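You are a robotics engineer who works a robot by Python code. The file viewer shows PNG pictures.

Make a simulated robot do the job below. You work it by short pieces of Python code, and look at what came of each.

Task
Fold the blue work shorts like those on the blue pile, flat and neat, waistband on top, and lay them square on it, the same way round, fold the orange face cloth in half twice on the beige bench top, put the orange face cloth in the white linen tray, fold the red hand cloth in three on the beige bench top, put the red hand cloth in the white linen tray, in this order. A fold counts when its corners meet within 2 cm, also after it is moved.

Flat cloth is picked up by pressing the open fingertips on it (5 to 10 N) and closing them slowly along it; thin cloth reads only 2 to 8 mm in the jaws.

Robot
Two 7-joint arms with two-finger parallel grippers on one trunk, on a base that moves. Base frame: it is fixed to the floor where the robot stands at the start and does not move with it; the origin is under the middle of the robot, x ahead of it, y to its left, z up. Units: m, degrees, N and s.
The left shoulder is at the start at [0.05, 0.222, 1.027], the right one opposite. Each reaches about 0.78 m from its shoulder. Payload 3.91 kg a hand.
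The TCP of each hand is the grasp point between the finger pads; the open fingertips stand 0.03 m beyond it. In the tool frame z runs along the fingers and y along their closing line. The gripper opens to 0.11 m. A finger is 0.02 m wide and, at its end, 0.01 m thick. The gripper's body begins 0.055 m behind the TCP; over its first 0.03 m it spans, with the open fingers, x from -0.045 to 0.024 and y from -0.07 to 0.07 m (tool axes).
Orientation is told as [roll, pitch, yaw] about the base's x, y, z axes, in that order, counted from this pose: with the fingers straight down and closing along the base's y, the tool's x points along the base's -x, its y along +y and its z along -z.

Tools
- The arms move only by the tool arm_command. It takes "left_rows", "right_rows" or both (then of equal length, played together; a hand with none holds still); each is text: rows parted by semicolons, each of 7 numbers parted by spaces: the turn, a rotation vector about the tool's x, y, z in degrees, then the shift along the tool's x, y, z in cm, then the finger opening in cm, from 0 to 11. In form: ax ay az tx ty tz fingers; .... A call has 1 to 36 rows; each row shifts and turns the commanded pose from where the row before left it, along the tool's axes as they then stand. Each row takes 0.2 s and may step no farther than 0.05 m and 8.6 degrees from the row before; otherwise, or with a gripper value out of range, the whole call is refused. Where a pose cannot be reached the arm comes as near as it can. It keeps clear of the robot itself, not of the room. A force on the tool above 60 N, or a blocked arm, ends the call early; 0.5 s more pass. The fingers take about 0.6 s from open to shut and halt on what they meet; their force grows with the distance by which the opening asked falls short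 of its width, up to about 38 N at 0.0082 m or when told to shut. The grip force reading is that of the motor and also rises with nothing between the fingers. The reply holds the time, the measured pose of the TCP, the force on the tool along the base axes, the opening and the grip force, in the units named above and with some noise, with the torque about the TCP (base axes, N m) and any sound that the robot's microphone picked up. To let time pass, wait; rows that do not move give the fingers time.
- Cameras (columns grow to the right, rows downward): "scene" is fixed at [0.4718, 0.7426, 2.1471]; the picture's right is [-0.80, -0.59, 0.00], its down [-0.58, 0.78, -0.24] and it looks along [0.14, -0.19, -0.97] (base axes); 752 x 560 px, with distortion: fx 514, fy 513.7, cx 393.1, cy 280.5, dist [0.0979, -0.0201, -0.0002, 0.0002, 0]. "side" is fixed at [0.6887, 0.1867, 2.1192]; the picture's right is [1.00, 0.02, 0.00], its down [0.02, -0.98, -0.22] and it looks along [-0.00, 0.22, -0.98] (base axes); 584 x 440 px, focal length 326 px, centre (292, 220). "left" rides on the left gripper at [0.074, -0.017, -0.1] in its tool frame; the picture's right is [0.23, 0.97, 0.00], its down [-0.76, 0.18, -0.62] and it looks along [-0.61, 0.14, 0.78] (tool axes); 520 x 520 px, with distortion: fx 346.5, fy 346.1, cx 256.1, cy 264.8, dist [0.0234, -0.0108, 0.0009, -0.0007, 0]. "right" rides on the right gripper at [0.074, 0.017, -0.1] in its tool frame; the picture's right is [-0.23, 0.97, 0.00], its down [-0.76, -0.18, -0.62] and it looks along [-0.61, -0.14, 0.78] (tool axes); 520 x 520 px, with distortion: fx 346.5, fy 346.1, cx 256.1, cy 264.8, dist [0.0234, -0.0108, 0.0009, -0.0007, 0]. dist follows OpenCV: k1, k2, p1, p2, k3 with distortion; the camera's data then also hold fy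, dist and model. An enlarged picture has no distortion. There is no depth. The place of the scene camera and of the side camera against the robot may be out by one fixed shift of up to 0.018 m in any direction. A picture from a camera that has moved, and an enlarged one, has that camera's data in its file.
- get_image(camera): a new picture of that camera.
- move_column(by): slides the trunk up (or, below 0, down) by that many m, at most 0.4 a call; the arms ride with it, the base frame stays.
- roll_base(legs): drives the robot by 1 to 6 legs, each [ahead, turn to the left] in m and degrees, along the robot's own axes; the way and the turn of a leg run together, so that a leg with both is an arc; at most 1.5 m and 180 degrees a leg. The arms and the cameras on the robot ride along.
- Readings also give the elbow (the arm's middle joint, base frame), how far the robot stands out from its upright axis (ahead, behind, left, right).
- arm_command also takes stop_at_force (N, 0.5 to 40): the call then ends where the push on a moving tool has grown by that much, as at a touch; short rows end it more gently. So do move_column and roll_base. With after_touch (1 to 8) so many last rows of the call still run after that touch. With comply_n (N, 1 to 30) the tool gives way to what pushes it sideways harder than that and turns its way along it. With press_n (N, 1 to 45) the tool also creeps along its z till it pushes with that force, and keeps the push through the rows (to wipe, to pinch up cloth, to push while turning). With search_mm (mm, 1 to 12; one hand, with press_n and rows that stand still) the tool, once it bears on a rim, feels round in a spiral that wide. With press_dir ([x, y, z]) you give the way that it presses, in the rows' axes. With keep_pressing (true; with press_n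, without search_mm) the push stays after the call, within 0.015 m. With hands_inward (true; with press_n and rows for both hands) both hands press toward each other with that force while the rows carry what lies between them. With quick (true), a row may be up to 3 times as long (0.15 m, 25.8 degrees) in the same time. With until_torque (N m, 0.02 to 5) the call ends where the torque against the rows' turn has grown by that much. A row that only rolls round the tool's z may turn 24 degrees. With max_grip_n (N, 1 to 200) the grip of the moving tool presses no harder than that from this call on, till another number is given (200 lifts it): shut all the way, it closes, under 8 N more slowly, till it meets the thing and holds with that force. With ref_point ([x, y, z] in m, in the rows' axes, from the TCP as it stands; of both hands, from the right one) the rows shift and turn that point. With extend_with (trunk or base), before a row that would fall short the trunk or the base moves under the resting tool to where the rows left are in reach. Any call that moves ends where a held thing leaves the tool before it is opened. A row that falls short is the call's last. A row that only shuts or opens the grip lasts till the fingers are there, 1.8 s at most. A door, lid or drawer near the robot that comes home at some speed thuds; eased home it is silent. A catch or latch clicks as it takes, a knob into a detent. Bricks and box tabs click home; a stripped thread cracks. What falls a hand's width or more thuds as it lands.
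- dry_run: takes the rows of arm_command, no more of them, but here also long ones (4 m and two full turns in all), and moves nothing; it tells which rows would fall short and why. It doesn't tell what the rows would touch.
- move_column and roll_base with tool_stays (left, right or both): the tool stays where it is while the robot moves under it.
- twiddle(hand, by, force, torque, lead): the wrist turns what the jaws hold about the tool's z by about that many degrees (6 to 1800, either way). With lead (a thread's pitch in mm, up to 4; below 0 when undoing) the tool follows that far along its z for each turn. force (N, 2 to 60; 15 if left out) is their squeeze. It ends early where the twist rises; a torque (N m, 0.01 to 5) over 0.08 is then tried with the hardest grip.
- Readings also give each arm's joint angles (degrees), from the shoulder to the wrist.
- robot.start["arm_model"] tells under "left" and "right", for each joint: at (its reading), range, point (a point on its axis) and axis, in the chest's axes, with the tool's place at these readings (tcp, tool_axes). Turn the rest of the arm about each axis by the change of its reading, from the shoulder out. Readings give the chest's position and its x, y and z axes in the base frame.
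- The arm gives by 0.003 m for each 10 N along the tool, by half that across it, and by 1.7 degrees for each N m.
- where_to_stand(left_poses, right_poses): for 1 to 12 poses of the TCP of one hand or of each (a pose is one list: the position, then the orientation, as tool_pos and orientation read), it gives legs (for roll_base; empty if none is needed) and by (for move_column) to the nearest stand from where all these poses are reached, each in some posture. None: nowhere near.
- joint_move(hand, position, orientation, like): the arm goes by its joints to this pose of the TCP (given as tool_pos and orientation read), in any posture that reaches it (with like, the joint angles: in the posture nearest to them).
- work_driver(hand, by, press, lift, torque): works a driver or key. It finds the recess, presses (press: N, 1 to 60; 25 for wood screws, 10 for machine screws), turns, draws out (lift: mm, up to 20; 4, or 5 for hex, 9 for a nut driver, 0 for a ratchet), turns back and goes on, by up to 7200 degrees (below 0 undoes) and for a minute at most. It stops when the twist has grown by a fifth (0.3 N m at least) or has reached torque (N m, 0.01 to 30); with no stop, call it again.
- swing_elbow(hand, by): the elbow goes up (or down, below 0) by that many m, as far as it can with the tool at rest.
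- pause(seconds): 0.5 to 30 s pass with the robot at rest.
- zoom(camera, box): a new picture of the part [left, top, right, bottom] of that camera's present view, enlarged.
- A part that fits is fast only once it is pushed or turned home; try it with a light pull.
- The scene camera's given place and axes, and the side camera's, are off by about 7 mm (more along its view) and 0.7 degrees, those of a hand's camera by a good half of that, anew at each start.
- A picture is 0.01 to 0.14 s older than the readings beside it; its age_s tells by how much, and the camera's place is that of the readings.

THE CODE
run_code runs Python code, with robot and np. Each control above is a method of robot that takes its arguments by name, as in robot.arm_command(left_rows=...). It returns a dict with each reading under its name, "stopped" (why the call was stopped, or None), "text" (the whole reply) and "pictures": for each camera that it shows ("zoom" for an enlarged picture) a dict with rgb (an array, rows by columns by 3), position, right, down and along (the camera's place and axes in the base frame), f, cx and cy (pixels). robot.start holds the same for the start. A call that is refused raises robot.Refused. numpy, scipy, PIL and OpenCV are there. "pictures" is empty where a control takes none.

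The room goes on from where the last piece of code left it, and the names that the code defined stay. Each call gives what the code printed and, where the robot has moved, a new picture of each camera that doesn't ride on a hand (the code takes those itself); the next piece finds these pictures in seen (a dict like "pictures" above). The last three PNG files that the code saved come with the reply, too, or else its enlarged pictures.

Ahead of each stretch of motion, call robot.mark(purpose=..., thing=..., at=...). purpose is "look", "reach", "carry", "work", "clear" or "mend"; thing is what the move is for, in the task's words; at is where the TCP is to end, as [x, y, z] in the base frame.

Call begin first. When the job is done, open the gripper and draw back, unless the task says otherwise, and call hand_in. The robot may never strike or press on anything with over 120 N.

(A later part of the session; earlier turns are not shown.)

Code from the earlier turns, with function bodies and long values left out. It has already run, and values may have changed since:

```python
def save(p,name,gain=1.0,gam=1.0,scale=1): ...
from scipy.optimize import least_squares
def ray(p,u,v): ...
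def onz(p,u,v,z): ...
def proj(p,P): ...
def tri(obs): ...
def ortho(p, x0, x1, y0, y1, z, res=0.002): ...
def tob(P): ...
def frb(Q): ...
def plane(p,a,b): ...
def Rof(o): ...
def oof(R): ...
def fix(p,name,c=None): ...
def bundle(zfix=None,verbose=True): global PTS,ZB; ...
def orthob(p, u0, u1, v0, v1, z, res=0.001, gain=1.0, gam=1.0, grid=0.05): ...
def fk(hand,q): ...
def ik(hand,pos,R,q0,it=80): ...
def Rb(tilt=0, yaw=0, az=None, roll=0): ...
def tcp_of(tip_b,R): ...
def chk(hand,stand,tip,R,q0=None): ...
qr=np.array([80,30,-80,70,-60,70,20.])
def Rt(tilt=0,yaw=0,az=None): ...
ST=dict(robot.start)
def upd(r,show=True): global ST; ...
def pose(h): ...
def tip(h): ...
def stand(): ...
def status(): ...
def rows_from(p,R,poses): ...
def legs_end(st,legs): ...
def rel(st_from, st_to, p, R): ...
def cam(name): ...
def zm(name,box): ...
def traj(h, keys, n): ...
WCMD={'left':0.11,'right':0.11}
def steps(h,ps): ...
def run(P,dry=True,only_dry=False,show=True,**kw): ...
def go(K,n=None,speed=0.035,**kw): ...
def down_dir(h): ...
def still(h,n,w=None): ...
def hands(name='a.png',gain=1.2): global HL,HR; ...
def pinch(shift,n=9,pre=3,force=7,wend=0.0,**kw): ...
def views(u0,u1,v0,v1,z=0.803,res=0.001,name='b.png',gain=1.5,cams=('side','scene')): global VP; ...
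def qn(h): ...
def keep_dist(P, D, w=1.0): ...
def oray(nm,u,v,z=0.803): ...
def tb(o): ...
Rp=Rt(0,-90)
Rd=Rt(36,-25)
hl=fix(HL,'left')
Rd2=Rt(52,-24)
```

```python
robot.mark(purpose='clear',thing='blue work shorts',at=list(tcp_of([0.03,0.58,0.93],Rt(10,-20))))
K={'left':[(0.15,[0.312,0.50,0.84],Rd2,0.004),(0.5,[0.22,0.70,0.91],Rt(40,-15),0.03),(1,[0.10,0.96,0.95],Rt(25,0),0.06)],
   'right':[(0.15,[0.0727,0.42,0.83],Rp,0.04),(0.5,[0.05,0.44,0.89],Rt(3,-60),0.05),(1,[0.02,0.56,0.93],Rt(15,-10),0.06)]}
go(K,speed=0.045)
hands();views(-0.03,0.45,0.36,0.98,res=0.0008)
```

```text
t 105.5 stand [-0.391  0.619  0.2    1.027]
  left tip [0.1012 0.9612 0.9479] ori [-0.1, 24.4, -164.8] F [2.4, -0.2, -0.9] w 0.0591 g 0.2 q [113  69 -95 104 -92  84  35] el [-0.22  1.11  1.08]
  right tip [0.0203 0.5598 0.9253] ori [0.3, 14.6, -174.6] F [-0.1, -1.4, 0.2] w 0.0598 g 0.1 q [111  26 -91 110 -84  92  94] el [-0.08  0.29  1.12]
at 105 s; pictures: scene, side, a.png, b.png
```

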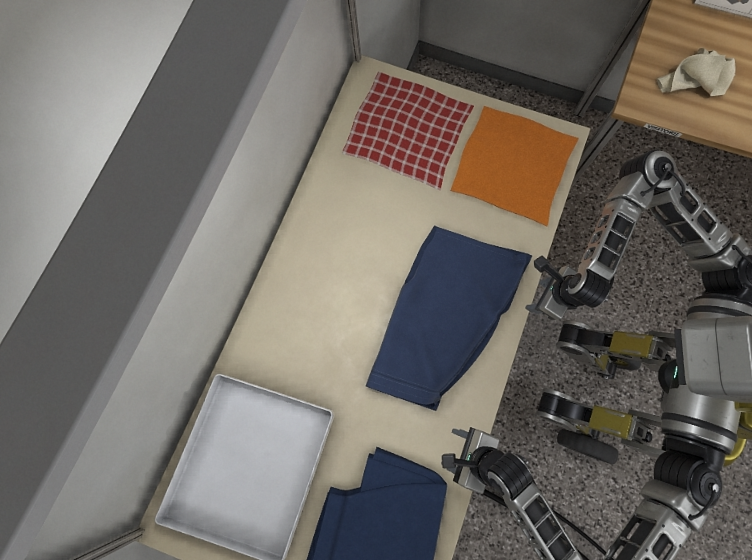

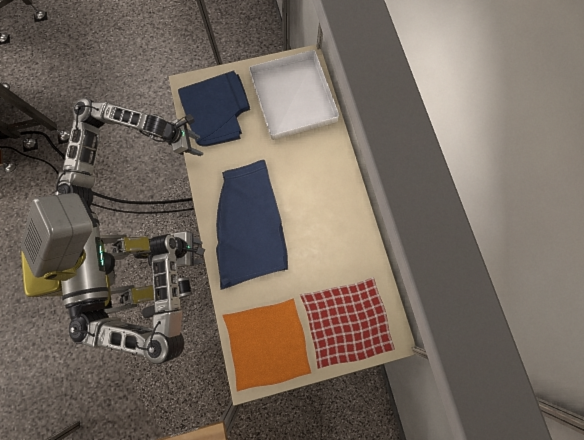

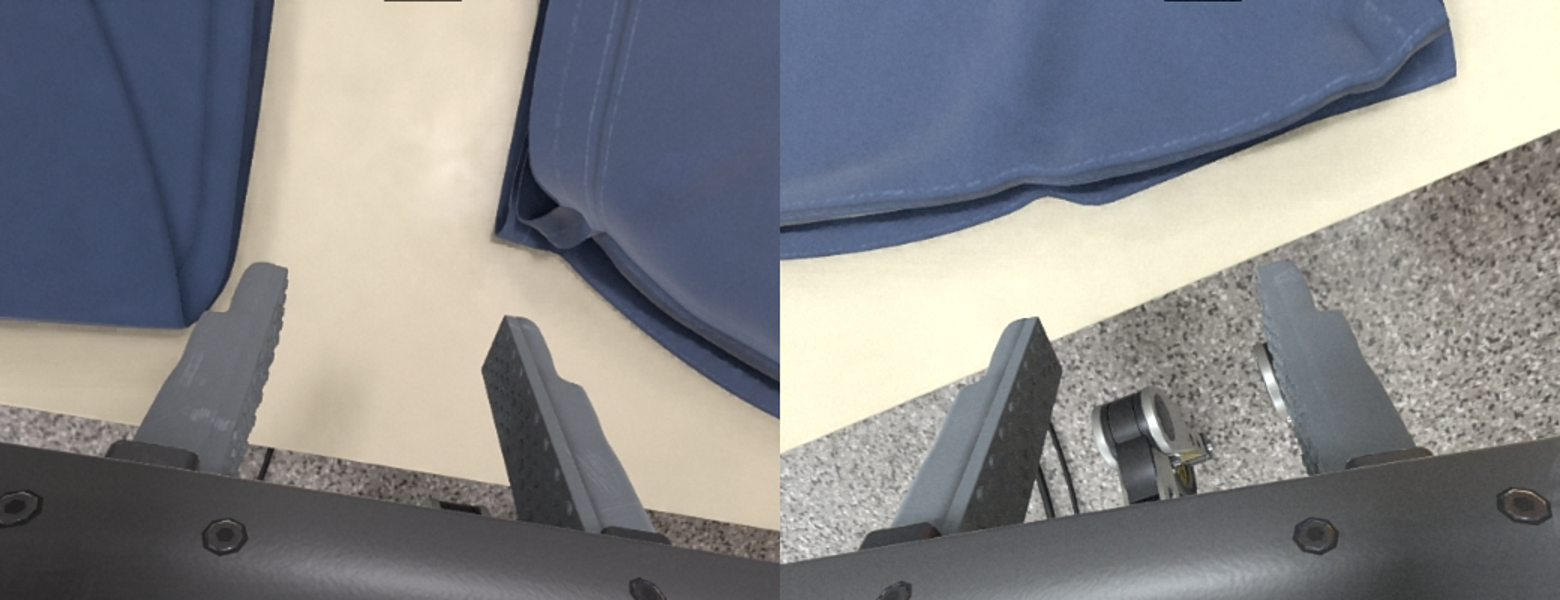

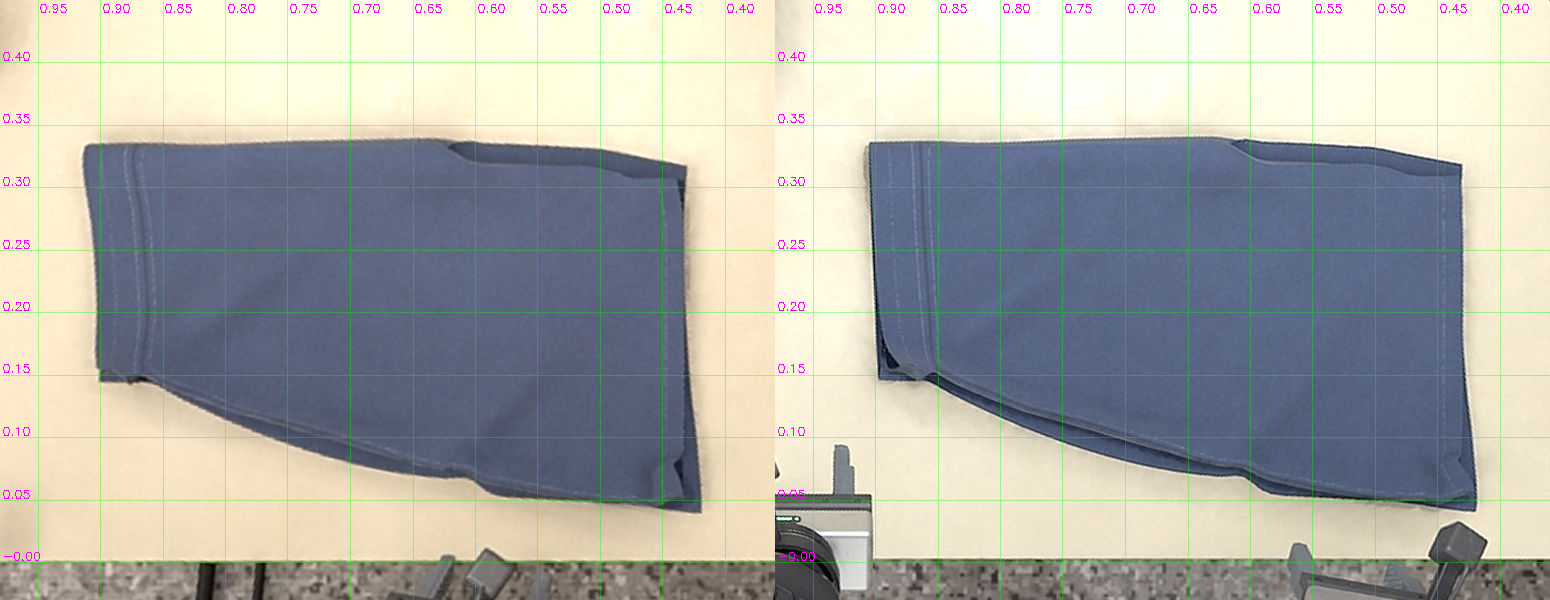

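```python
def fresh():
    r=robot.get_image(camera='side');ST.update({k:v for k,v in r.items() if k not in('pictures','text','stopped')});return r
r=fresh();print([k for k in r]);status()
def arc2(yaw,t0,t1):
    az=-87.7;out=[]
    for f,v,z in [(0,0.878,0.812),(0.25,0.80,0.95),(0.5,0.63,1.03),(0.75,0.48,0.95),(1,0.39,0.835)]:
        out.append(([0.228+0.04*(0.878-v),v,z],Rt(t0+(t1-t0)*f,yaw,az)))
    return out
for st in [(-0.2,0.8,15,1.027),(-0.21,0.8,22,1.027)]:
  for yaw,t0,t1 in((-87.7,45,-55),(92.3,40,-62)):
    q=qn('right');print(st,yaw)
    for tp,R in arc2(yaw,t0,t1):
        c=chk('right',st,tp,R,q);q=c[0];print('  ',c)
```

```text
['stopped', 'text', 'taken', 'pictures']
t 105.5 stand [-0.391  0.619  0.2    1.027]
  left tip [0.1012 0.9612 0.9479] ori [-0.1, 24.4, -164.8] F [2.4, -0.2, -0.9] w 0.0591 g 0.2 q [113  69 -95 104 -92  84  35] el [-0.22  1.11  1.08]
  right tip [0.0203 0.5598 0.9253] ori [0.3, 14.6, -174.6] F [-0.1, -1.4, 0.2] w 0.0598 g 0.1 q [111  26 -91 110 -84  92  94] el [-0.08  0.29  1.12]
(-0.2, 0.8, 15, 1.027) -87.7
   (array([  99.,  -17., -121.,   54.,  -73.,  113.,  165.]), np.float64(0.0), array([0.1477, 0.7698, 1.0593]))
   (array([ 118.,   18., -102.,   89.,  -67.,  108.,  170.]), np.float64(0.0), array([0.1733, 0.5916, 1.1588]))
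   (array([123.,  60., -88., 102., -63., 111., 151.]), np.float64(0.0001), array([0.1027, 0.3931, 1.1168]))
   (array([110.,  93., -88.,  95., -59., 102., 114.]), np.float64(0.0), array([-0.0119,  0.3116,  1.0298]))
   (array([  98.,   92., -112.,   60.,  -32.,   98.,   68.]), np.float64(0.0001), array([-0.0086,  0.3127,  1.0206]))
(-0.2, 0.8, 15, 1.027) 92.3
   (array([  97.,  -11., -112.,   59.,  -79.,  113.,  -11.]), np.float64(0.0), array([0.1632, 0.7465, 1.0542]))
   (array([111.,  23., -91.,  92., -73., 110.,  -8.]), np.float64(0.0), array([0.1859, 0.5719, 1.1262]))
   (array([115.,  63., -78., 102., -63., 111., -29.]), np.float64(0.0), array([0.1023, 0.3843, 1.0944]))
   (array([ 98.,  94., -79.,  92., -54., 100., -70.]), np.float64(0.0), array([-0.0201,  0.3094,  1.0304]))
   (array([  84.,   89., -106.,   54.,  -22.,  102., -117.]), np.float64(0.0), array([0.0063, 0.3176, 1.0192]))
(-0.21, 0.8, 22, 1.027) -87.7
   (array([ 100.,   -6., -120.,   63.,  -72.,  112.,  171.]), np.float64(0.0001), array([0.1711, 0.7676, 1.0684]))
   (array([ 125.,   26., -111.,   95.,  -63.,  104.,  171.]), np.float64(0.0), array([0.1761, 0.5919, 1.1777]))
   (array([134.,  69., -98., 105., -63., 113., 151.]), np.float64(0.0001), array([0.1061, 0.3953, 1.11  ]))
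   (array([129., 102., -98.,  95., -64., 110., 116.]), np.float64(0.0), array([0.0008, 0.3272, 0.9981]))
   (array([ 131.,  105., -127.,   60.,  -48.,  107.,   75.]), np.float64(0.0002), array([-0.0086,  0.3276,  0.977 ]))
(-0.21, 0.8, 22, 1.027) 92.3
   (array([  97.,   -1., -111.,   68.,  -78.,  113.,   -6.]), np.float64(0.0003), array([0.1858, 0.7435, 1.058 ]))
   (array([112.,  33., -92.,  98., -72., 111.,  -5.]), np.float64(0.0), array([0.1992, 0.5708, 1.1221]))
   (array([120.,  73., -81., 105., -63., 113., -28.]), np.float64(0.0), array([0.1086, 0.3889, 1.0831]))
   (array([109., 103., -85.,  93., -56., 104., -70.]), np.float64(0.0), array([-0.0146,  0.3221,  1.0127]))
   (array([ 107.,   99., -123.,   53.,  -27.,  105., -116.]), np.float64(0.0), array([0.0087, 0.3287, 1.0084]))
at 105 s; pictures: none, as the robot has not moved
```

```python
AZ=-87.7
def P2(v,z): return [0.228+0.04*(0.878-v),v,z]
KEY2=[(0.878,0.812,40),(0.845,0.90,22),(0.76,0.985,-5),(0.63,1.025,-35),(0.51,0.96,-55),(0.43,0.885,-62),(0.385,0.835,-62)]
for st in [(-0.2,0.8,15,1.10),(-0.2,0.8,18,1.12),(-0.2,0.78,15,1.08)]:
    q=qn('right');print(st)
    for v,z,t in KEY2:
        c=chk('right',st,P2(v,z),Rt(t,AZ+180,AZ),q);q=c[0];print('  ',c)
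    q=qn('left')
    for tp,R in [([0.2,0.62,0.803],Rt(0,-90)),([0.2,0.62,0.803],Rt(0,0)),([0.2,0.62,0.803],Rt(0,180)),([0.2,0.62,1.1],Rt(0,0)),([0.33,1.21,1.12],Rt(0,94)),([0.06,1.187,0.85],Rt(40,94,6.7)),([0.06,1.187,0.85],Rt(40,-86,6.7))]:
        print('  L',chk('left',st,tp,R,qr))
```

```text
(-0.2, 0.8, 15, 1.1)
   (array([  87.,  -13., -114.,   54.,  -86.,  109.,  -12.]), np.float64(0.0), array([0.1587, 0.7547, 1.0771]))
   (array([  99.,   10., -101.,   85.,  -82.,  104.,   -4.]), np.float64(0.0), array([0.1978, 0.6425, 1.1418]))
   (array([103.,  45., -86., 109., -76.,  95., -12.]), np.float64(0.0001), array([0.1673, 0.4646, 1.1519]))
   (array([ 97.,  83., -76., 111., -56.,  84., -45.]), np.float64(0.0), array([0.0335, 0.329 , 1.111 ]))
   (array([ 86.,  98., -89.,  92., -34.,  83., -89.]), np.float64(0.0), array([-0.0373,  0.3055,  1.1017]))
   (array([  79.,   91., -103.,   65.,  -21.,   92., -116.]), np.float64(0.0), array([-0.0039,  0.3141,  1.0927]))
   (array([  70.,   80., -111.,   42.,  -10.,  101., -131.]), np.float64(0.0001), array([0.0418, 0.3347, 1.069 ]))
  L (array([  75.,  -22.,  -90.,   44., -105.,   88.,  -23.]), np.float64(0.1806), array([0.0751, 0.9692, 1.0309]))
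  L (array([  75.,  -22.,  -90.,   44., -105.,   88.,   67.]), np.float64(0.1805), array([0.0751, 0.9692, 1.0309]))
  L (array([  35.,  -22.,  -39.,   59., -163.,  108.,  171.]), np.float64(0.3068), array([-0.0136,  0.9524,  0.8877]))
  L (array([127., -22., -90.,  26., -55., 103.,  57.]), np.float64(0.2028), array([0.0307, 0.9573, 1.2628]))
  L (array([ 113.,    3., -108.,    3.,  -73.,  111.,   74.]), np.float64(0.0266), array([0.0595, 1.0939, 1.2112]))
  L (array([  72.,  101.,  -98.,  143., -145.,   46.,  146.]), np.float64(0.0293), array([-0.3205,  1.3042,  1.1089]))
  L (array([  77.,  101., -102.,  143., -144.,   46.,  -36.]), np.float64(0.0291), array([-0.3226,  1.3035,  1.1044]))
(-0.2, 0.8, 18, 1.12)
   (array([  85.,   -9., -114.,   57.,  -87.,  107.,   -9.]), np.float64(0.0), array([0.1709, 0.7559, 1.0869]))
   (array([  97.,   14., -102.,   88.,  -83.,  102.,   -1.]), np.float64(0.0), array([0.2102, 0.643 , 1.1516]))
   (array([102.,  50., -88., 113., -77.,  92., -10.]), np.float64(0.0003), array([0.174 , 0.4609, 1.1647]))
   (array([ 97.,  90., -80., 114., -57.,  82., -47.]), np.float64(0.0), array([0.0283, 0.3278, 1.1261]))
   (array([ 90., 103., -96.,  93., -35.,  82., -92.]), np.float64(0.0), array([-0.0363,  0.3097,  1.1176]))
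   (array([  85.,   94., -115.,   65.,  -18.,   91., -121.]), np.float64(0.0), array([0.0067, 0.32  , 1.1119]))
   (array([  72.,   80., -127.,   40.,    1.,  101., -138.]), np.float64(0.0), array([0.0641, 0.3471, 1.0877]))
  L (array([  71.,  -22.,  -90.,   43., -109.,   87.,  -24.]), np.float64(0.2133), array([0.0598, 0.9814, 1.0305]))
  L (array([  71.,  -22.,  -90.,   43., -109.,   87.,   66.]), np.float64(0.2132), array([0.0598, 0.9814, 1.0305]))
  L (array([  34.,  -22.,  -42.,   56., -163.,  105.,  171.]), np.float64(0.3123), array([-0.028 ,  0.9592,  0.9029]))
  L (array([126., -22., -90.,  29., -55., 100.,  57.]), np.float64(0.2173), array([0.0252, 0.9701, 1.2784]))
  L (array([ 111.,   -0., -106.,    3.,  -74.,  109.,   75.]), np.float64(0.0294), array([0.051 , 1.0948, 1.2216]))
  L (array([  68.,   94.,  -98.,  143., -150.,   46.,  149.]), np.float64(0.0002), array([-0.3131,  1.3105,  1.117 ]))
  L (array([  75.,   94., -104.,  143., -150.,   46.,  -32.]), np.float64(0.0), array([-0.3139,  1.3102,  1.1151]))
(-0.2, 0.78, 15, 1.08)
   (array([  88.,  -18., -114.,   48.,  -85.,  111.,  -14.]), np.float64(0.0001), array([0.1466, 0.7536, 1.0645]))
   (array([ 101.,    6., -100.,   80.,  -80.,  105.,   -5.]), np.float64(0.0001), array([0.1925, 0.6419, 1.1322]))
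   (array([105.,  41., -85., 106., -74.,  96., -10.]), np.float64(0.0001), array([0.1745, 0.465 , 1.1424]))
   (array([ 98.,  79., -74., 110., -56.,  85., -40.]), np.float64(0.0), array([0.0509, 0.3182, 1.0958]))
   (array([ 86.,  97., -85.,  95., -35.,  82., -83.]), np.float64(0.0), array([-0.0354,  0.2859,  1.083 ]))
   (array([  79.,   93.,  -99.,   72.,  -23.,   90., -111.]), np.float64(0.0), array([-0.0156,  0.2906,  1.0767]))
   (array([  73.,   85., -106.,   54.,  -16.,   96., -125.]), np.float64(0.0), array([0.0202, 0.3034, 1.0622]))
  L (array([  79.,  -22.,  -90.,   48., -101.,   88.,  -22.]), np.float64(0.1397), array([0.0791, 0.9502, 1.029 ]))
  L (array([  79.,  -22.,  -90.,   49., -101.,   88.,   68.]), np.float64(0.1396), array([0.0791, 0.9502, 1.029 ]))
  L (array([  36.,  -22.,  -38.,   64., -163.,  113.,  171.]), np.float64(0.2961), array([-0.0124,  0.9331,  0.8685]))
  L (array([129., -22., -90.,  25., -54., 105.,  55.]), np.float64(0.181), array([0.0253, 0.9358, 1.2499]))
  L (array([ 115.,    6., -110.,    3.,  -72.,  111.,   74.]), np.float64(0.0394), array([0.0508, 1.0895, 1.2012]))
  L (array([  76.,  105.,  -95.,  143., -133.,   45.,  135.]), np.float64(0.0141), array([-0.3391,  1.2758,  1.0921]))
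  L (array([  80.,  105.,  -99.,  143., -133.,   46.,  -46.]), np.float64(0.0139), array([-0.3407,  1.2753,  1.0871]))
at 105 s; pictures: none, as the robot has not moved
```

```python
def plan_legs(target,d0=0.04,d2=0.10,x0=(55,0.14,-40)):
    s=least_squares(lambda x:(legs_end(stand(),[[d0,x[0]],[x[1],0],[d2,x[2]]])-target[:3])*[1,1,0.01],x0)
    return [[d0,float(s.x[0])],[float(s.x[1]),0],[d2,float(s.x[2])]]
legs=plan_legs((-0.2,0.79,15));print(legs)
RG=Rt(40,AZ+180,AZ)
robot.mark(purpose='reach',thing='blue work shorts',at=list(tcp_of(P2(0.878,0.812),RG)))
r=upd(robot.roll_base(legs=legs));assert not r['stopped']
r=upd(robot.move_column(by=0.06));assert not r['stopped']
go({'right':[(1,[0.226,0.895,0.87],RG,0.046)]},speed=0.04)
hands();views(-0.03,0.45,0.36,0.98,res=0.0008)
```

```text
[[0.04, 52.73731836637345], [0.12448898476527843, 0], [0.1, -37.937318366372736]]
t 111.1 stand [-0.198  0.79  14.5    1.027]
  left tip [0.1921 1.2452 0.9477] ori [-0.1, 24.2, -149.9] F [1.3, 0.9, -0.3] w 0.0591 g 0.1 q [113  68 -95 104 -92  84  36] el [-0.16  1.31  1.08]
  right tip [0.2151 0.836  0.925 ] ori [0.2, 14.6, -160.0] F [1.6, 0.8, 1.1] w 0.0598 g 0.0 q [111  26 -91 110 -84  92  94] el [0.19 0.55 1.12]
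t 112.4 stand [-0.198  0.79  14.5    1.085]
  left tip [0.1924 1.2455 1.0069] ori [-0.1, 24.1, -149.9] F [0.8, 0.4, 0.2] w 0.0591 g 0.0 q [113  68 -95 104 -92  84  36] el [-0.16  1.31  1.13]
  right tip [0.215  0.8361 0.9845] ori [0.3, 14.6, -160.0] F [1.2, 0.4, 0.0] w 0.0598 g 0.0 q [111  26 -91 110 -84  92  94] el [0.19 0.55 1.18]
t 116.4 stand [-0.198  0.79  14.5    1.086]
  left tip [0.1924 1.2452 1.0076] ori [-0.1, 24.1, -149.9] F [1.2, 0.8, -0.1] w 0.0591 g 0.1 q [113  68 -95 104 -92  84  36] el [-0.16  1.31  1.14]
  right tip [0.226  0.8951 0.871 ] ori [0.0, -39.9, -72.3] F [0.1, 3.2, -1.7] w 0.0476 g 0.1 q [  98  -19 -118   49  -74  112  -15] el [0.14 0.77 1.12]
at 116 s; pictures: scene, side, a.png, b.png
```

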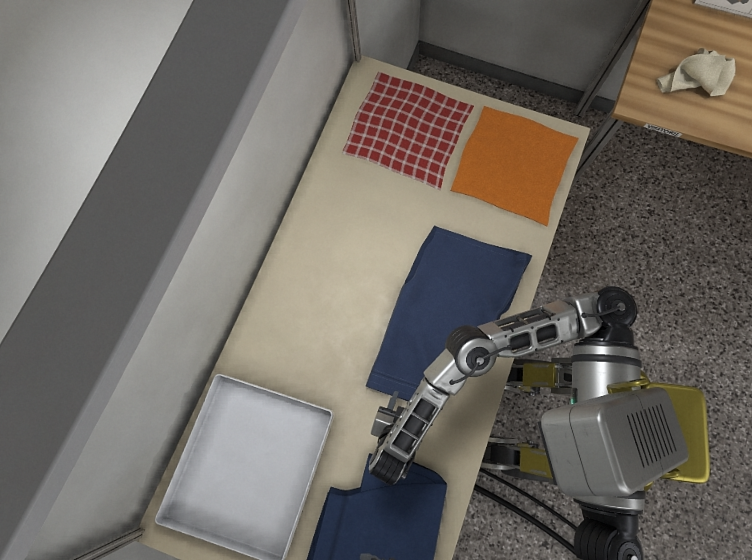

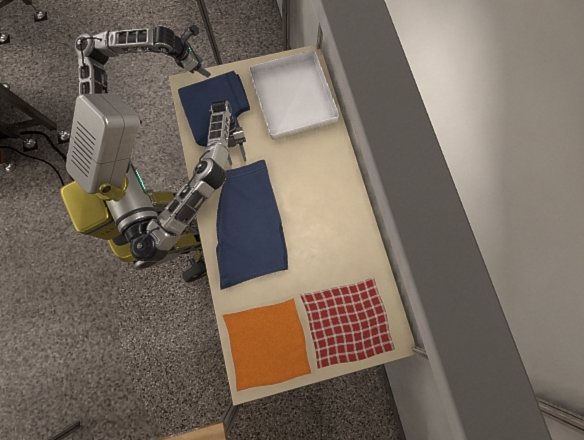

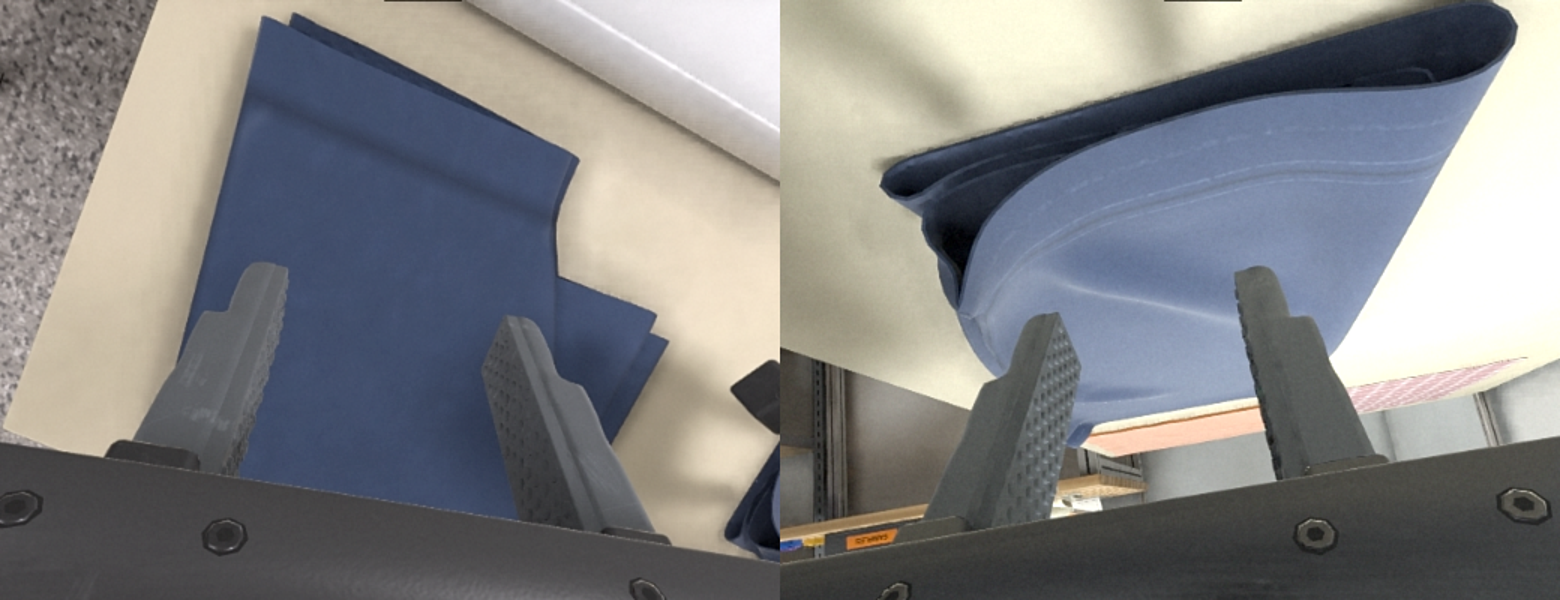

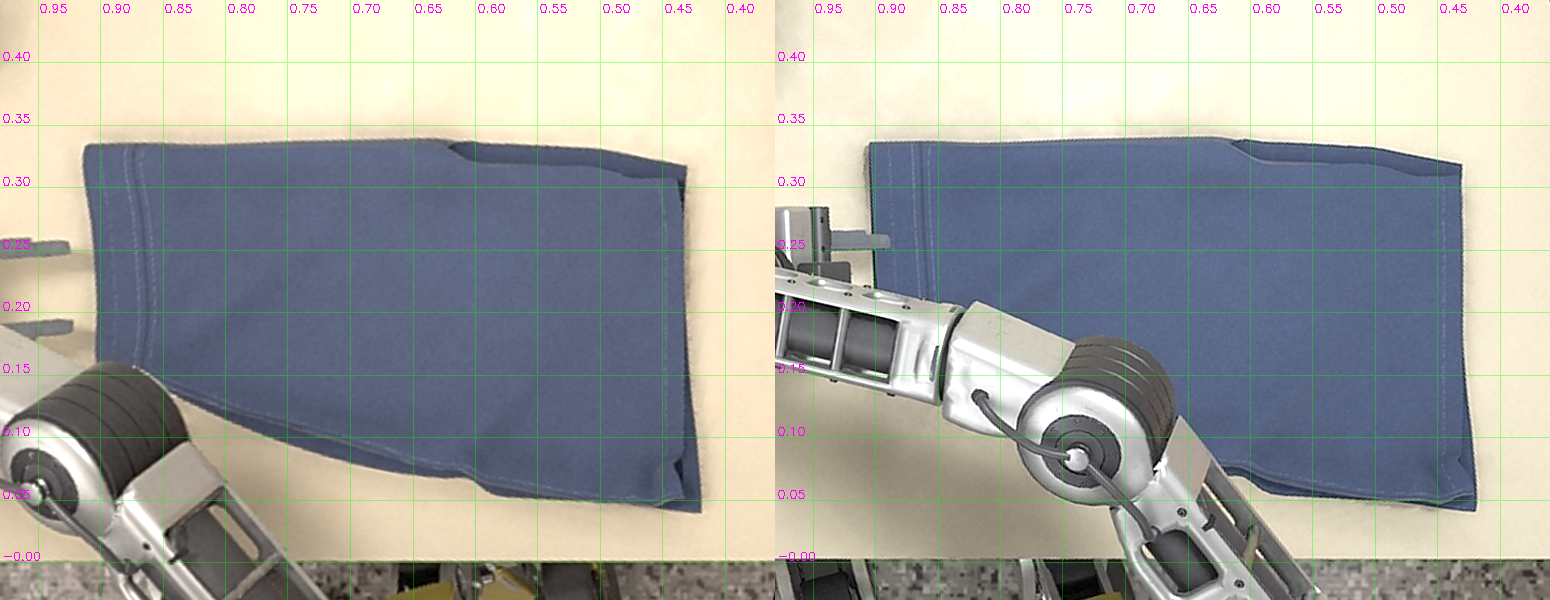

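```python
a=zm('right',[50,0,510,300]);save(a,'a.png',1.8,0.7,2.2)
hl=fix(HL,'left');PILE_L=hl
for nm,u,v in [('p_wl',262,16),('p_w',571,153),('p_w2',579,160),('p_h1',656,314),('p_h2',662,338)]:
    print(nm,tob(onz(hl,u/1.5,v/1.5,0.824)))
```

```text
p_wl [0.2961 1.3554 0.824 ]
p_w [0.3192 1.1653 0.824 ]
p_w2 [0.3182 1.1587 0.824 ]
p_h1 [0.2627 1.0604 0.824 ]
p_h2 [0.2513 1.0472 0.824 ]
at 116 s; pictures: a.png
```

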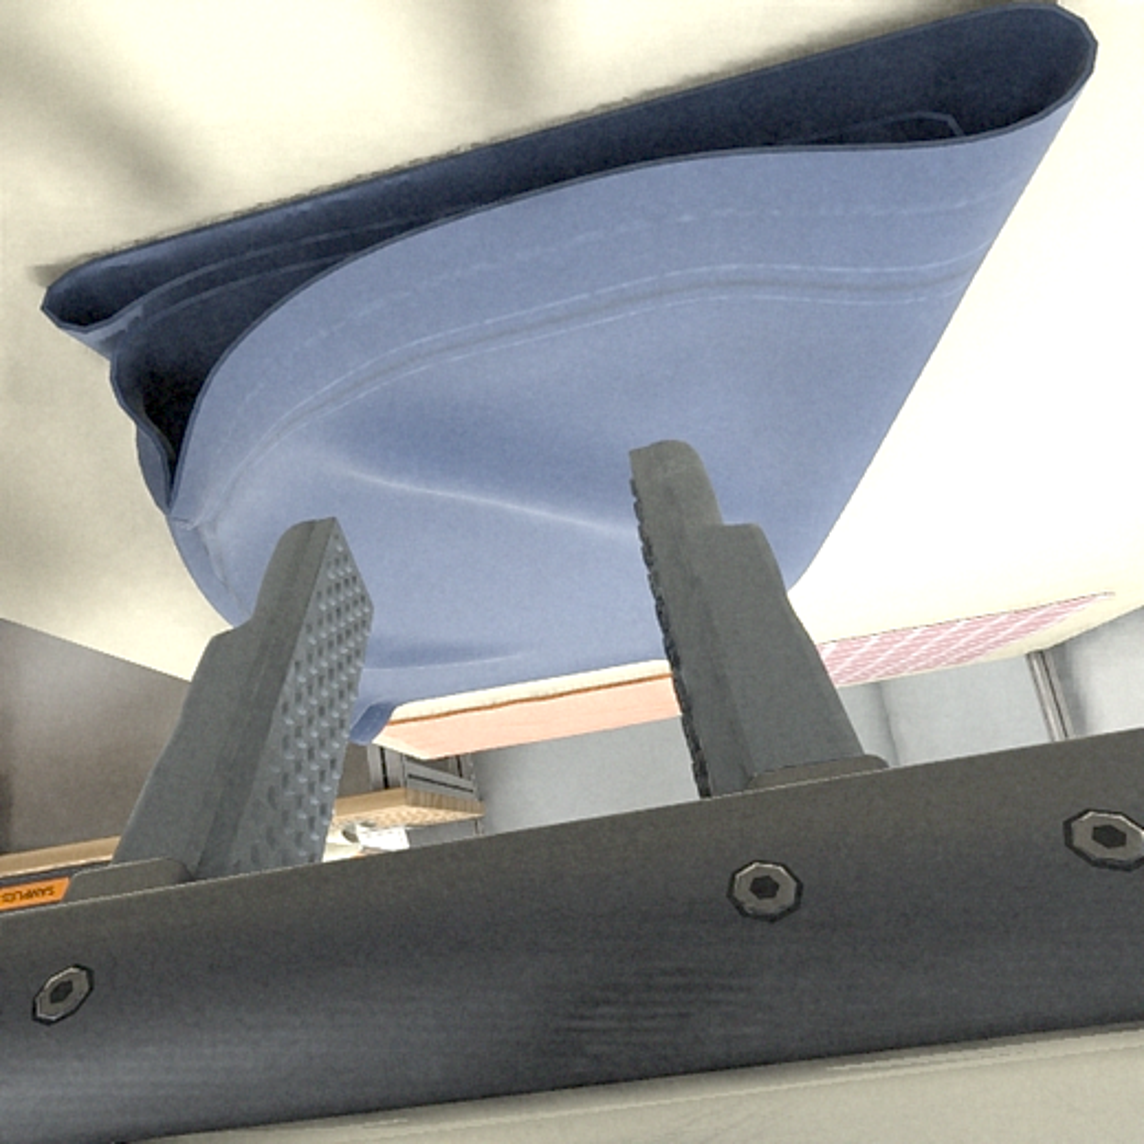

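```python
def pinch(shift,pre=5,force=8,step=0.005,wlast=0.009,**kw):
    P={};n=int(np.ceil((max(WCMD[h] for h in shift)-wlast)/step))
    for h,s in shift.items():
        p,R=pose(h);w0=WCMD[h];d=frb(np.array(s,float))-frb(np.zeros(3))
        P[h]=still(h,pre)+[(p+d*i/(n+1),R,w0+(wlast-w0)*i/n) for i in range(1,n+1)]+[(p+d,R,0.0)]*2
    return run(P,dry=False,press_n=force,press_dir=down_dir(list(shift)[0]),**kw)
G2=np.array([0.229,0.873,0.818])
robot.mark(purpose='reach',thing='blue work shorts',at=list(tcp_of(G2,RG)))
go({'right':[(0.5,G2+[0,0.003,0.028],RG,0.0476),(1,G2,RG,0.0476)]},n=5)
r=pinch({'right':[0,0,0]},pre=6,force=8,wlast=0.014)
hands()
```

```text
t 118.0 stand [-0.198  0.79  14.5    1.086]
  left tip [0.1924 1.2453 1.0075] ori [-0.1, 24.1, -149.9] F [1.3, 0.9, 0.0] w 0.0591 g 0.0 q [113  68 -95 104 -92  84  36] el [-0.16  1.31  1.14]
  right tip [0.2292 0.8728 0.8171] ori [-0.1, -39.9, -72.3] F [2.0, 4.6, -0.6] w 0.0467 g 0.1 q [  93  -16 -121   54  -76  106  -13] el [0.15 0.75 1.09]
t 122.9 stand [-0.198  0.79  14.5    1.086]
  left tip [0.192  1.2452 1.0078] ori [-0.1, 24.2, -149.9] F [1.3, 0.9, 0.0] w 0.0591 g 0.1 q [113  68 -95 104 -92  84  36] el [-0.16  1.31  1.14]
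  right tip [0.2295 0.8724 0.813 ] ori [0.4, -40.3, -72.5] F [1.4, 0.2, 9.0] w 0.0076 g 33.3 q [  92  -16 -121   53  -77  106  -13] el [0.15 0.76 1.09]
at 123 s; pictures: scene, side, a.png
```

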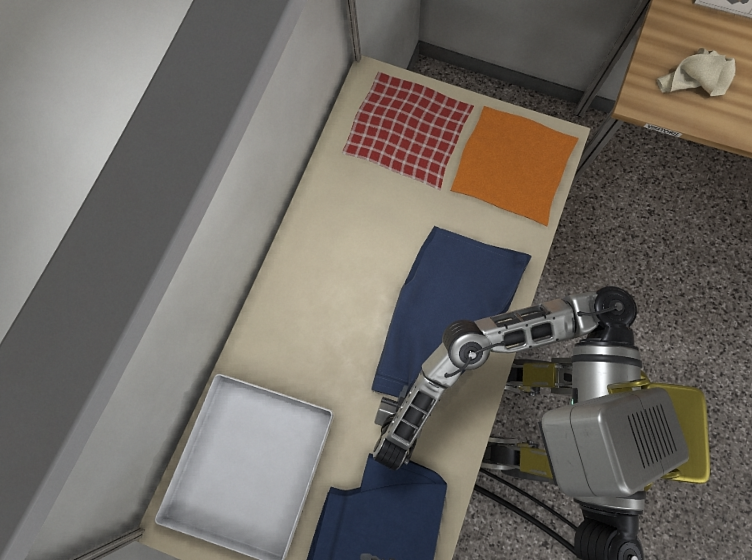

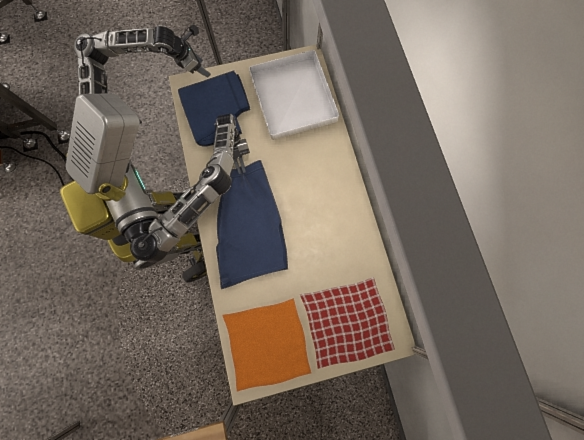

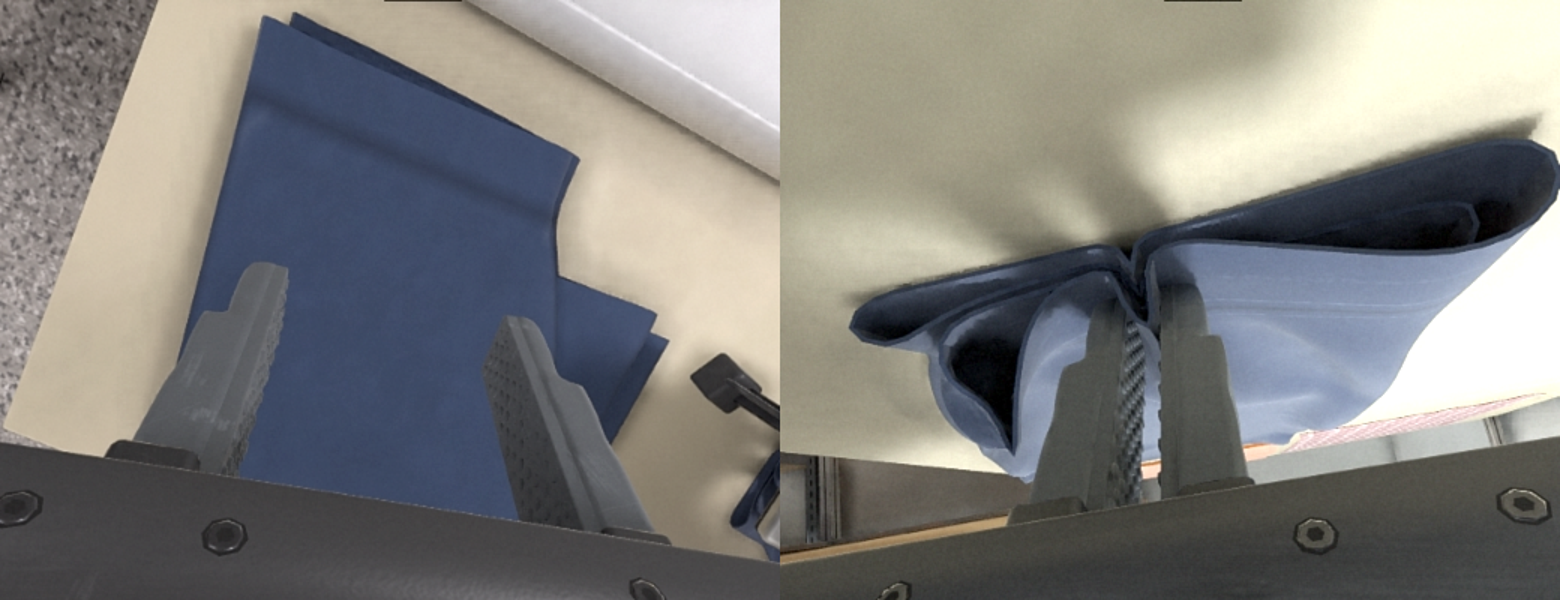

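```python
def R2(t): return Rt(t,AZ+180,AZ)
robot.mark(purpose='work',thing='blue work shorts',at=list(tcp_of(P2(0.385,0.84),R2(-62))))
go({'right':[(0.4,P2(0.866,0.85),R2(34),0),(1,P2(0.835,0.91),R2(20),0)]},n=7)
hands()
```

```text
t 124.8 stand [-0.198  0.79  14.5    1.086]
  left tip [0.1924 1.2454 1.0075] ori [-0.1, 24.1, -149.9] F [1.3, 0.9, 0.0] w 0.0591 g 0.1 q [113  68 -95 104 -92  84  36] el [-0.16  1.31  1.14]
  right tip [0.23   0.835  0.9067] ori [-0.3, -19.7, -72.1] F [0.2, 2.2, -2.7] w 0.0076 g 32.6 q [ 108   10 -108   86  -73   97   -6] el [0.19 0.63 1.17]
at 125 s; pictures: scene, side, a.png
```

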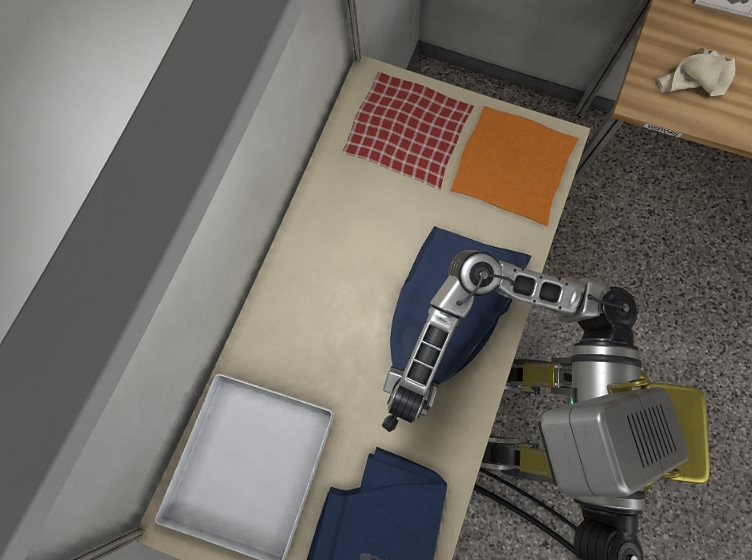

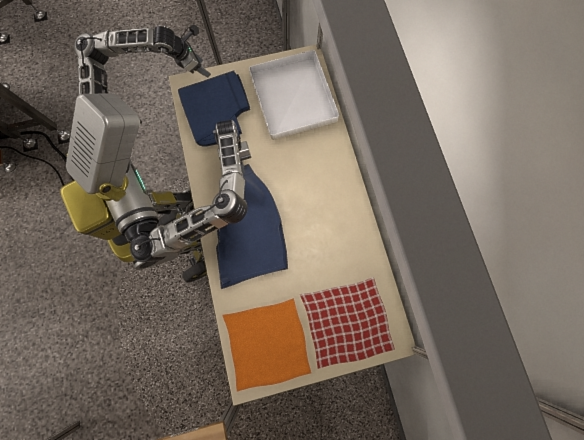

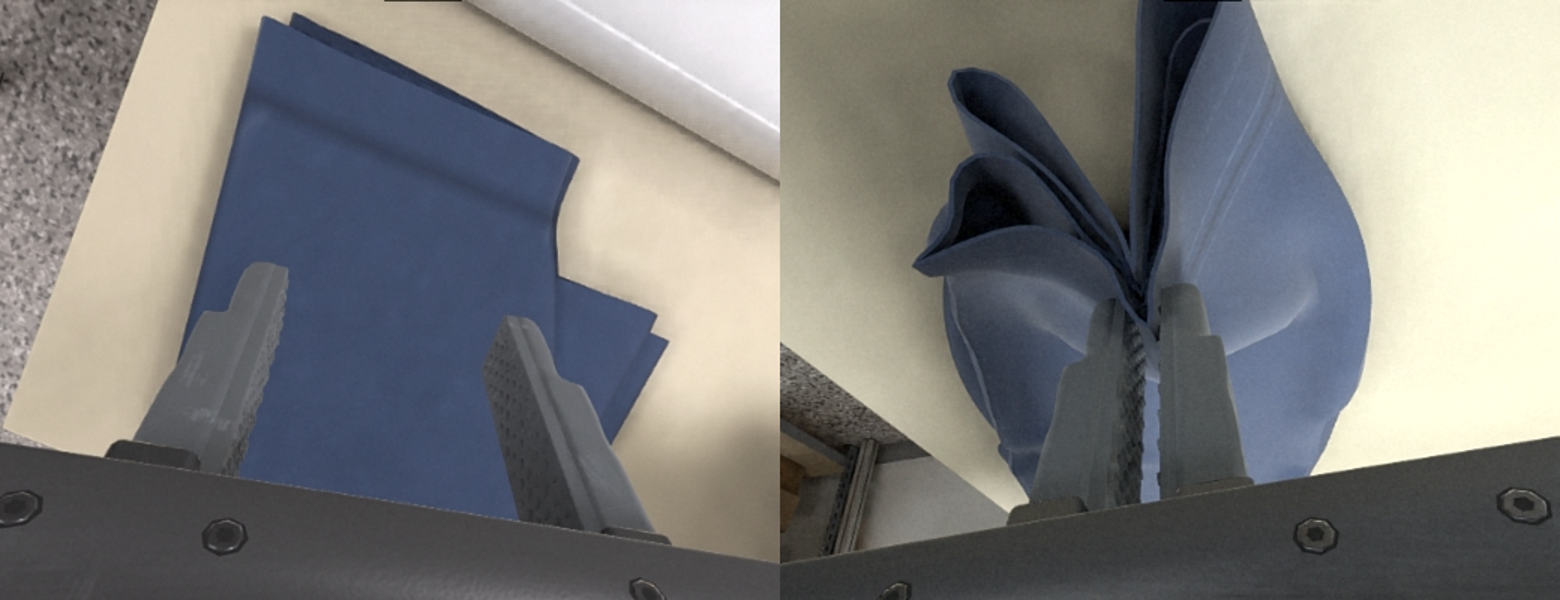

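```python
go({'right':[(0.4,P2(0.765,0.99),R2(-5),0),(0.75,P2(0.66,1.03),R2(-33),0),(1,P2(0.585,1.025),R2(-52),0)]},n=14)
hands();views(-0.03,0.45,0.28,0.9,res=0.0008)
```

```text
t 128.2 stand [-0.198  0.79  14.5    1.086]
  left tip [0.1924 1.2454 1.0075] ori [-0.1, 24.1, -149.9] F [1.6, 1.2, 0.0] w 0.0591 g 0.1 q [113  68 -95 104 -92  84  36] el [-0.16  1.31  1.14]
  right tip [0.239  0.5854 1.0252] ori [-0.1, 51.6, -72.8] F [-0.2, 1.9, 0.1] w 0.0074 g 31.9 q [104  93 -89 105 -41  80 -62] el [-0.01  0.3   1.09]
at 129 s; pictures: scene, side, a.png, b.png
```

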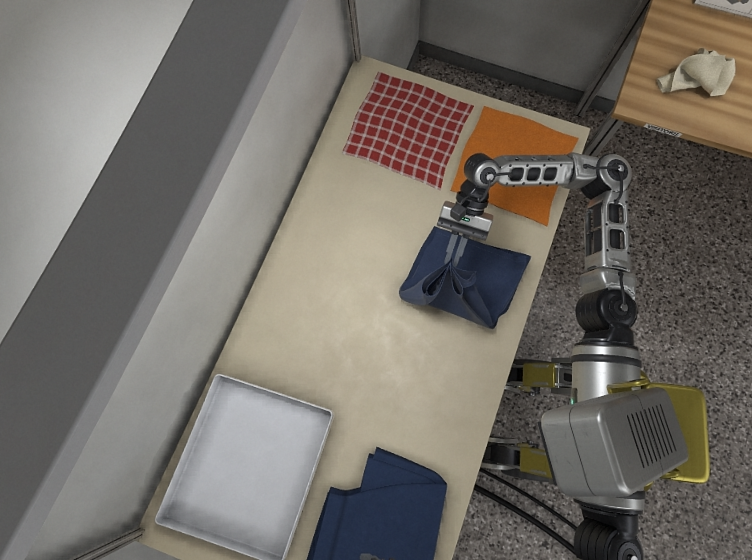

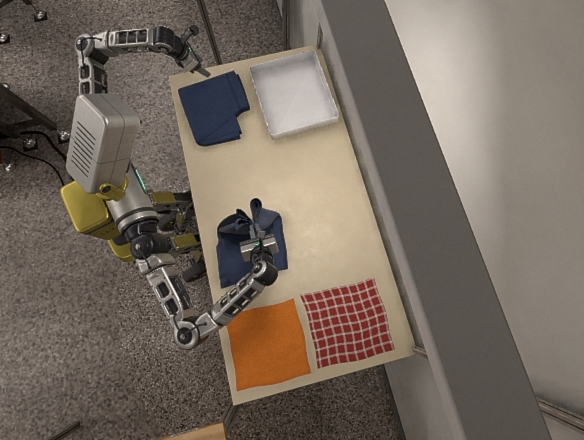

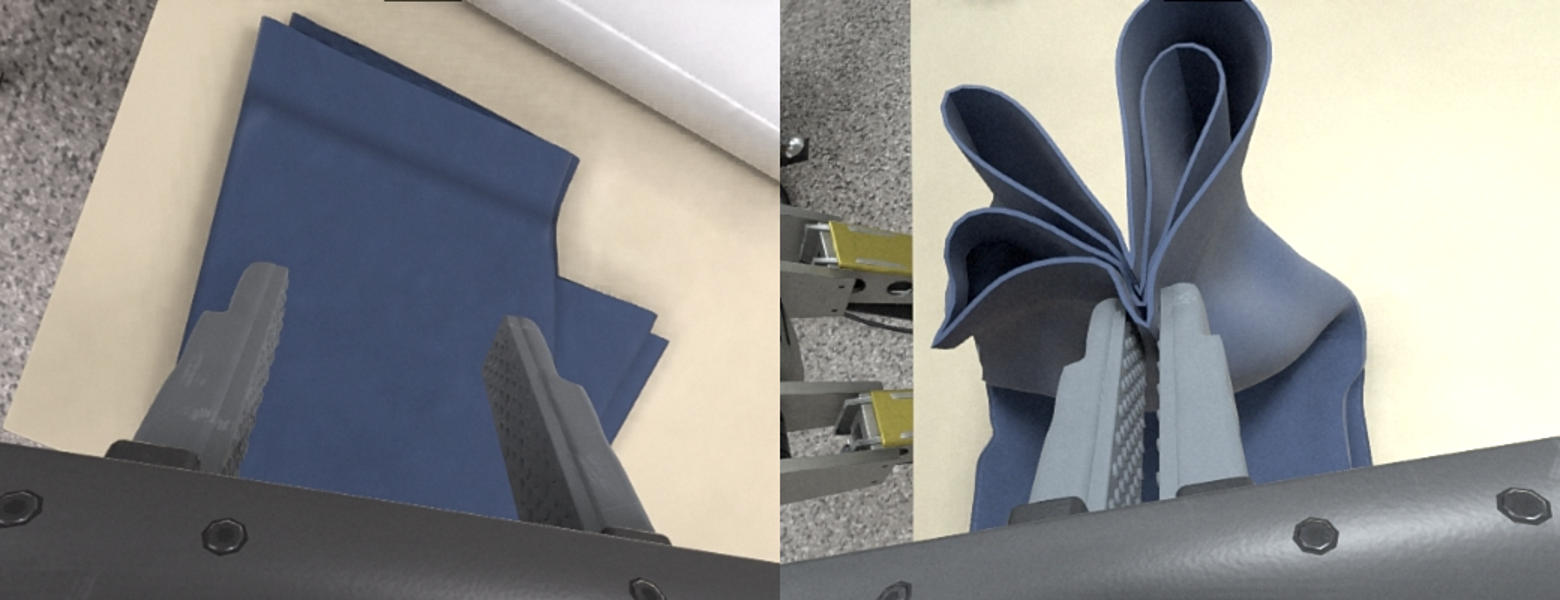

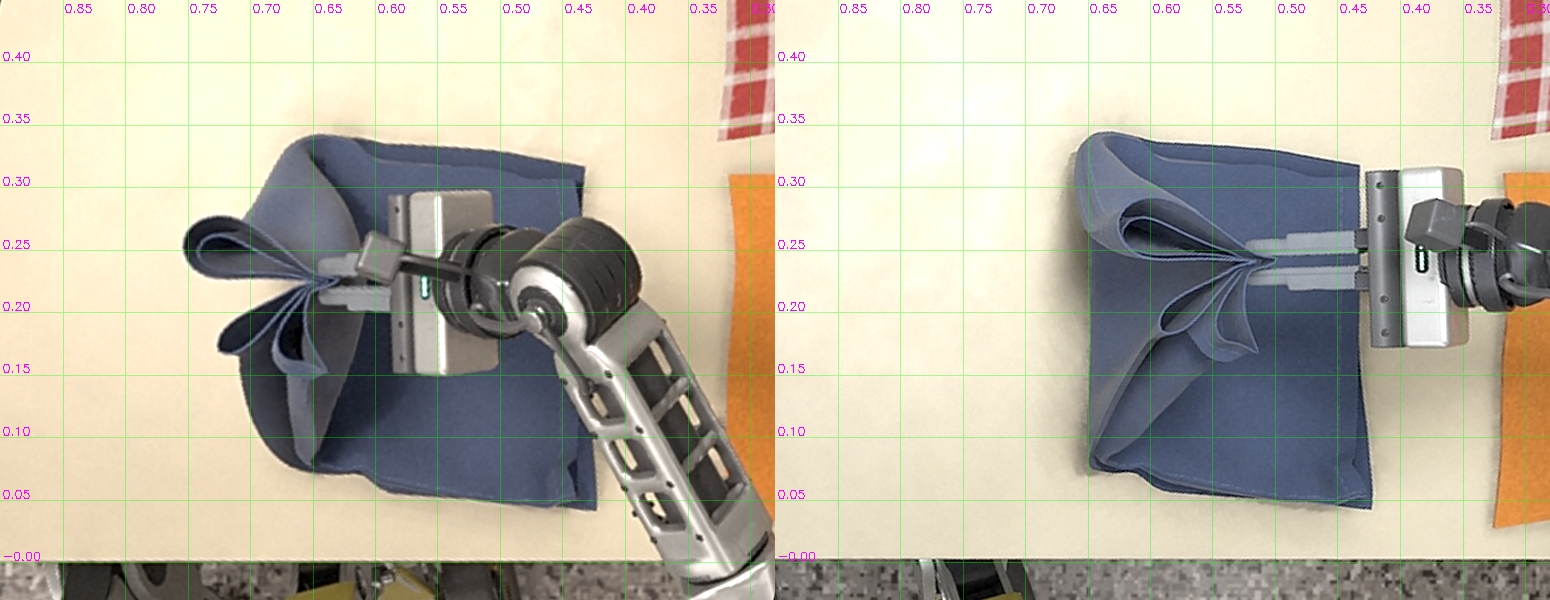

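```python
go({'right':[(0.5,P2(0.49,0.97),R2(-70),0),(1,P2(0.42,0.88),R2(-80),0)]},n=12)
hands();views(-0.03,0.45,0.28,0.9,res=0.0008)
```

```text
t 131.8 stand [-0.198  0.79  14.5    1.086]
  left tip [0.1924 1.2453 1.0076] ori [-0.1, 24.1, -149.9] F [1.6, 1.1, 0.0] w 0.0591 g 0.1 q [113  68 -95 104 -92  84  36] el [-0.16  1.31  1.14]
  right tip [0.247  0.421  0.8787] ori [1.8, 80.3, -70.4] F [1.3, -0.3, 2.5] w 0.0074 g 31.6 q [  76   82 -118   51    5  106 -128] el [0.04 0.32 1.06]
at 133 s; pictures: scene, side, a.png, b.png
```

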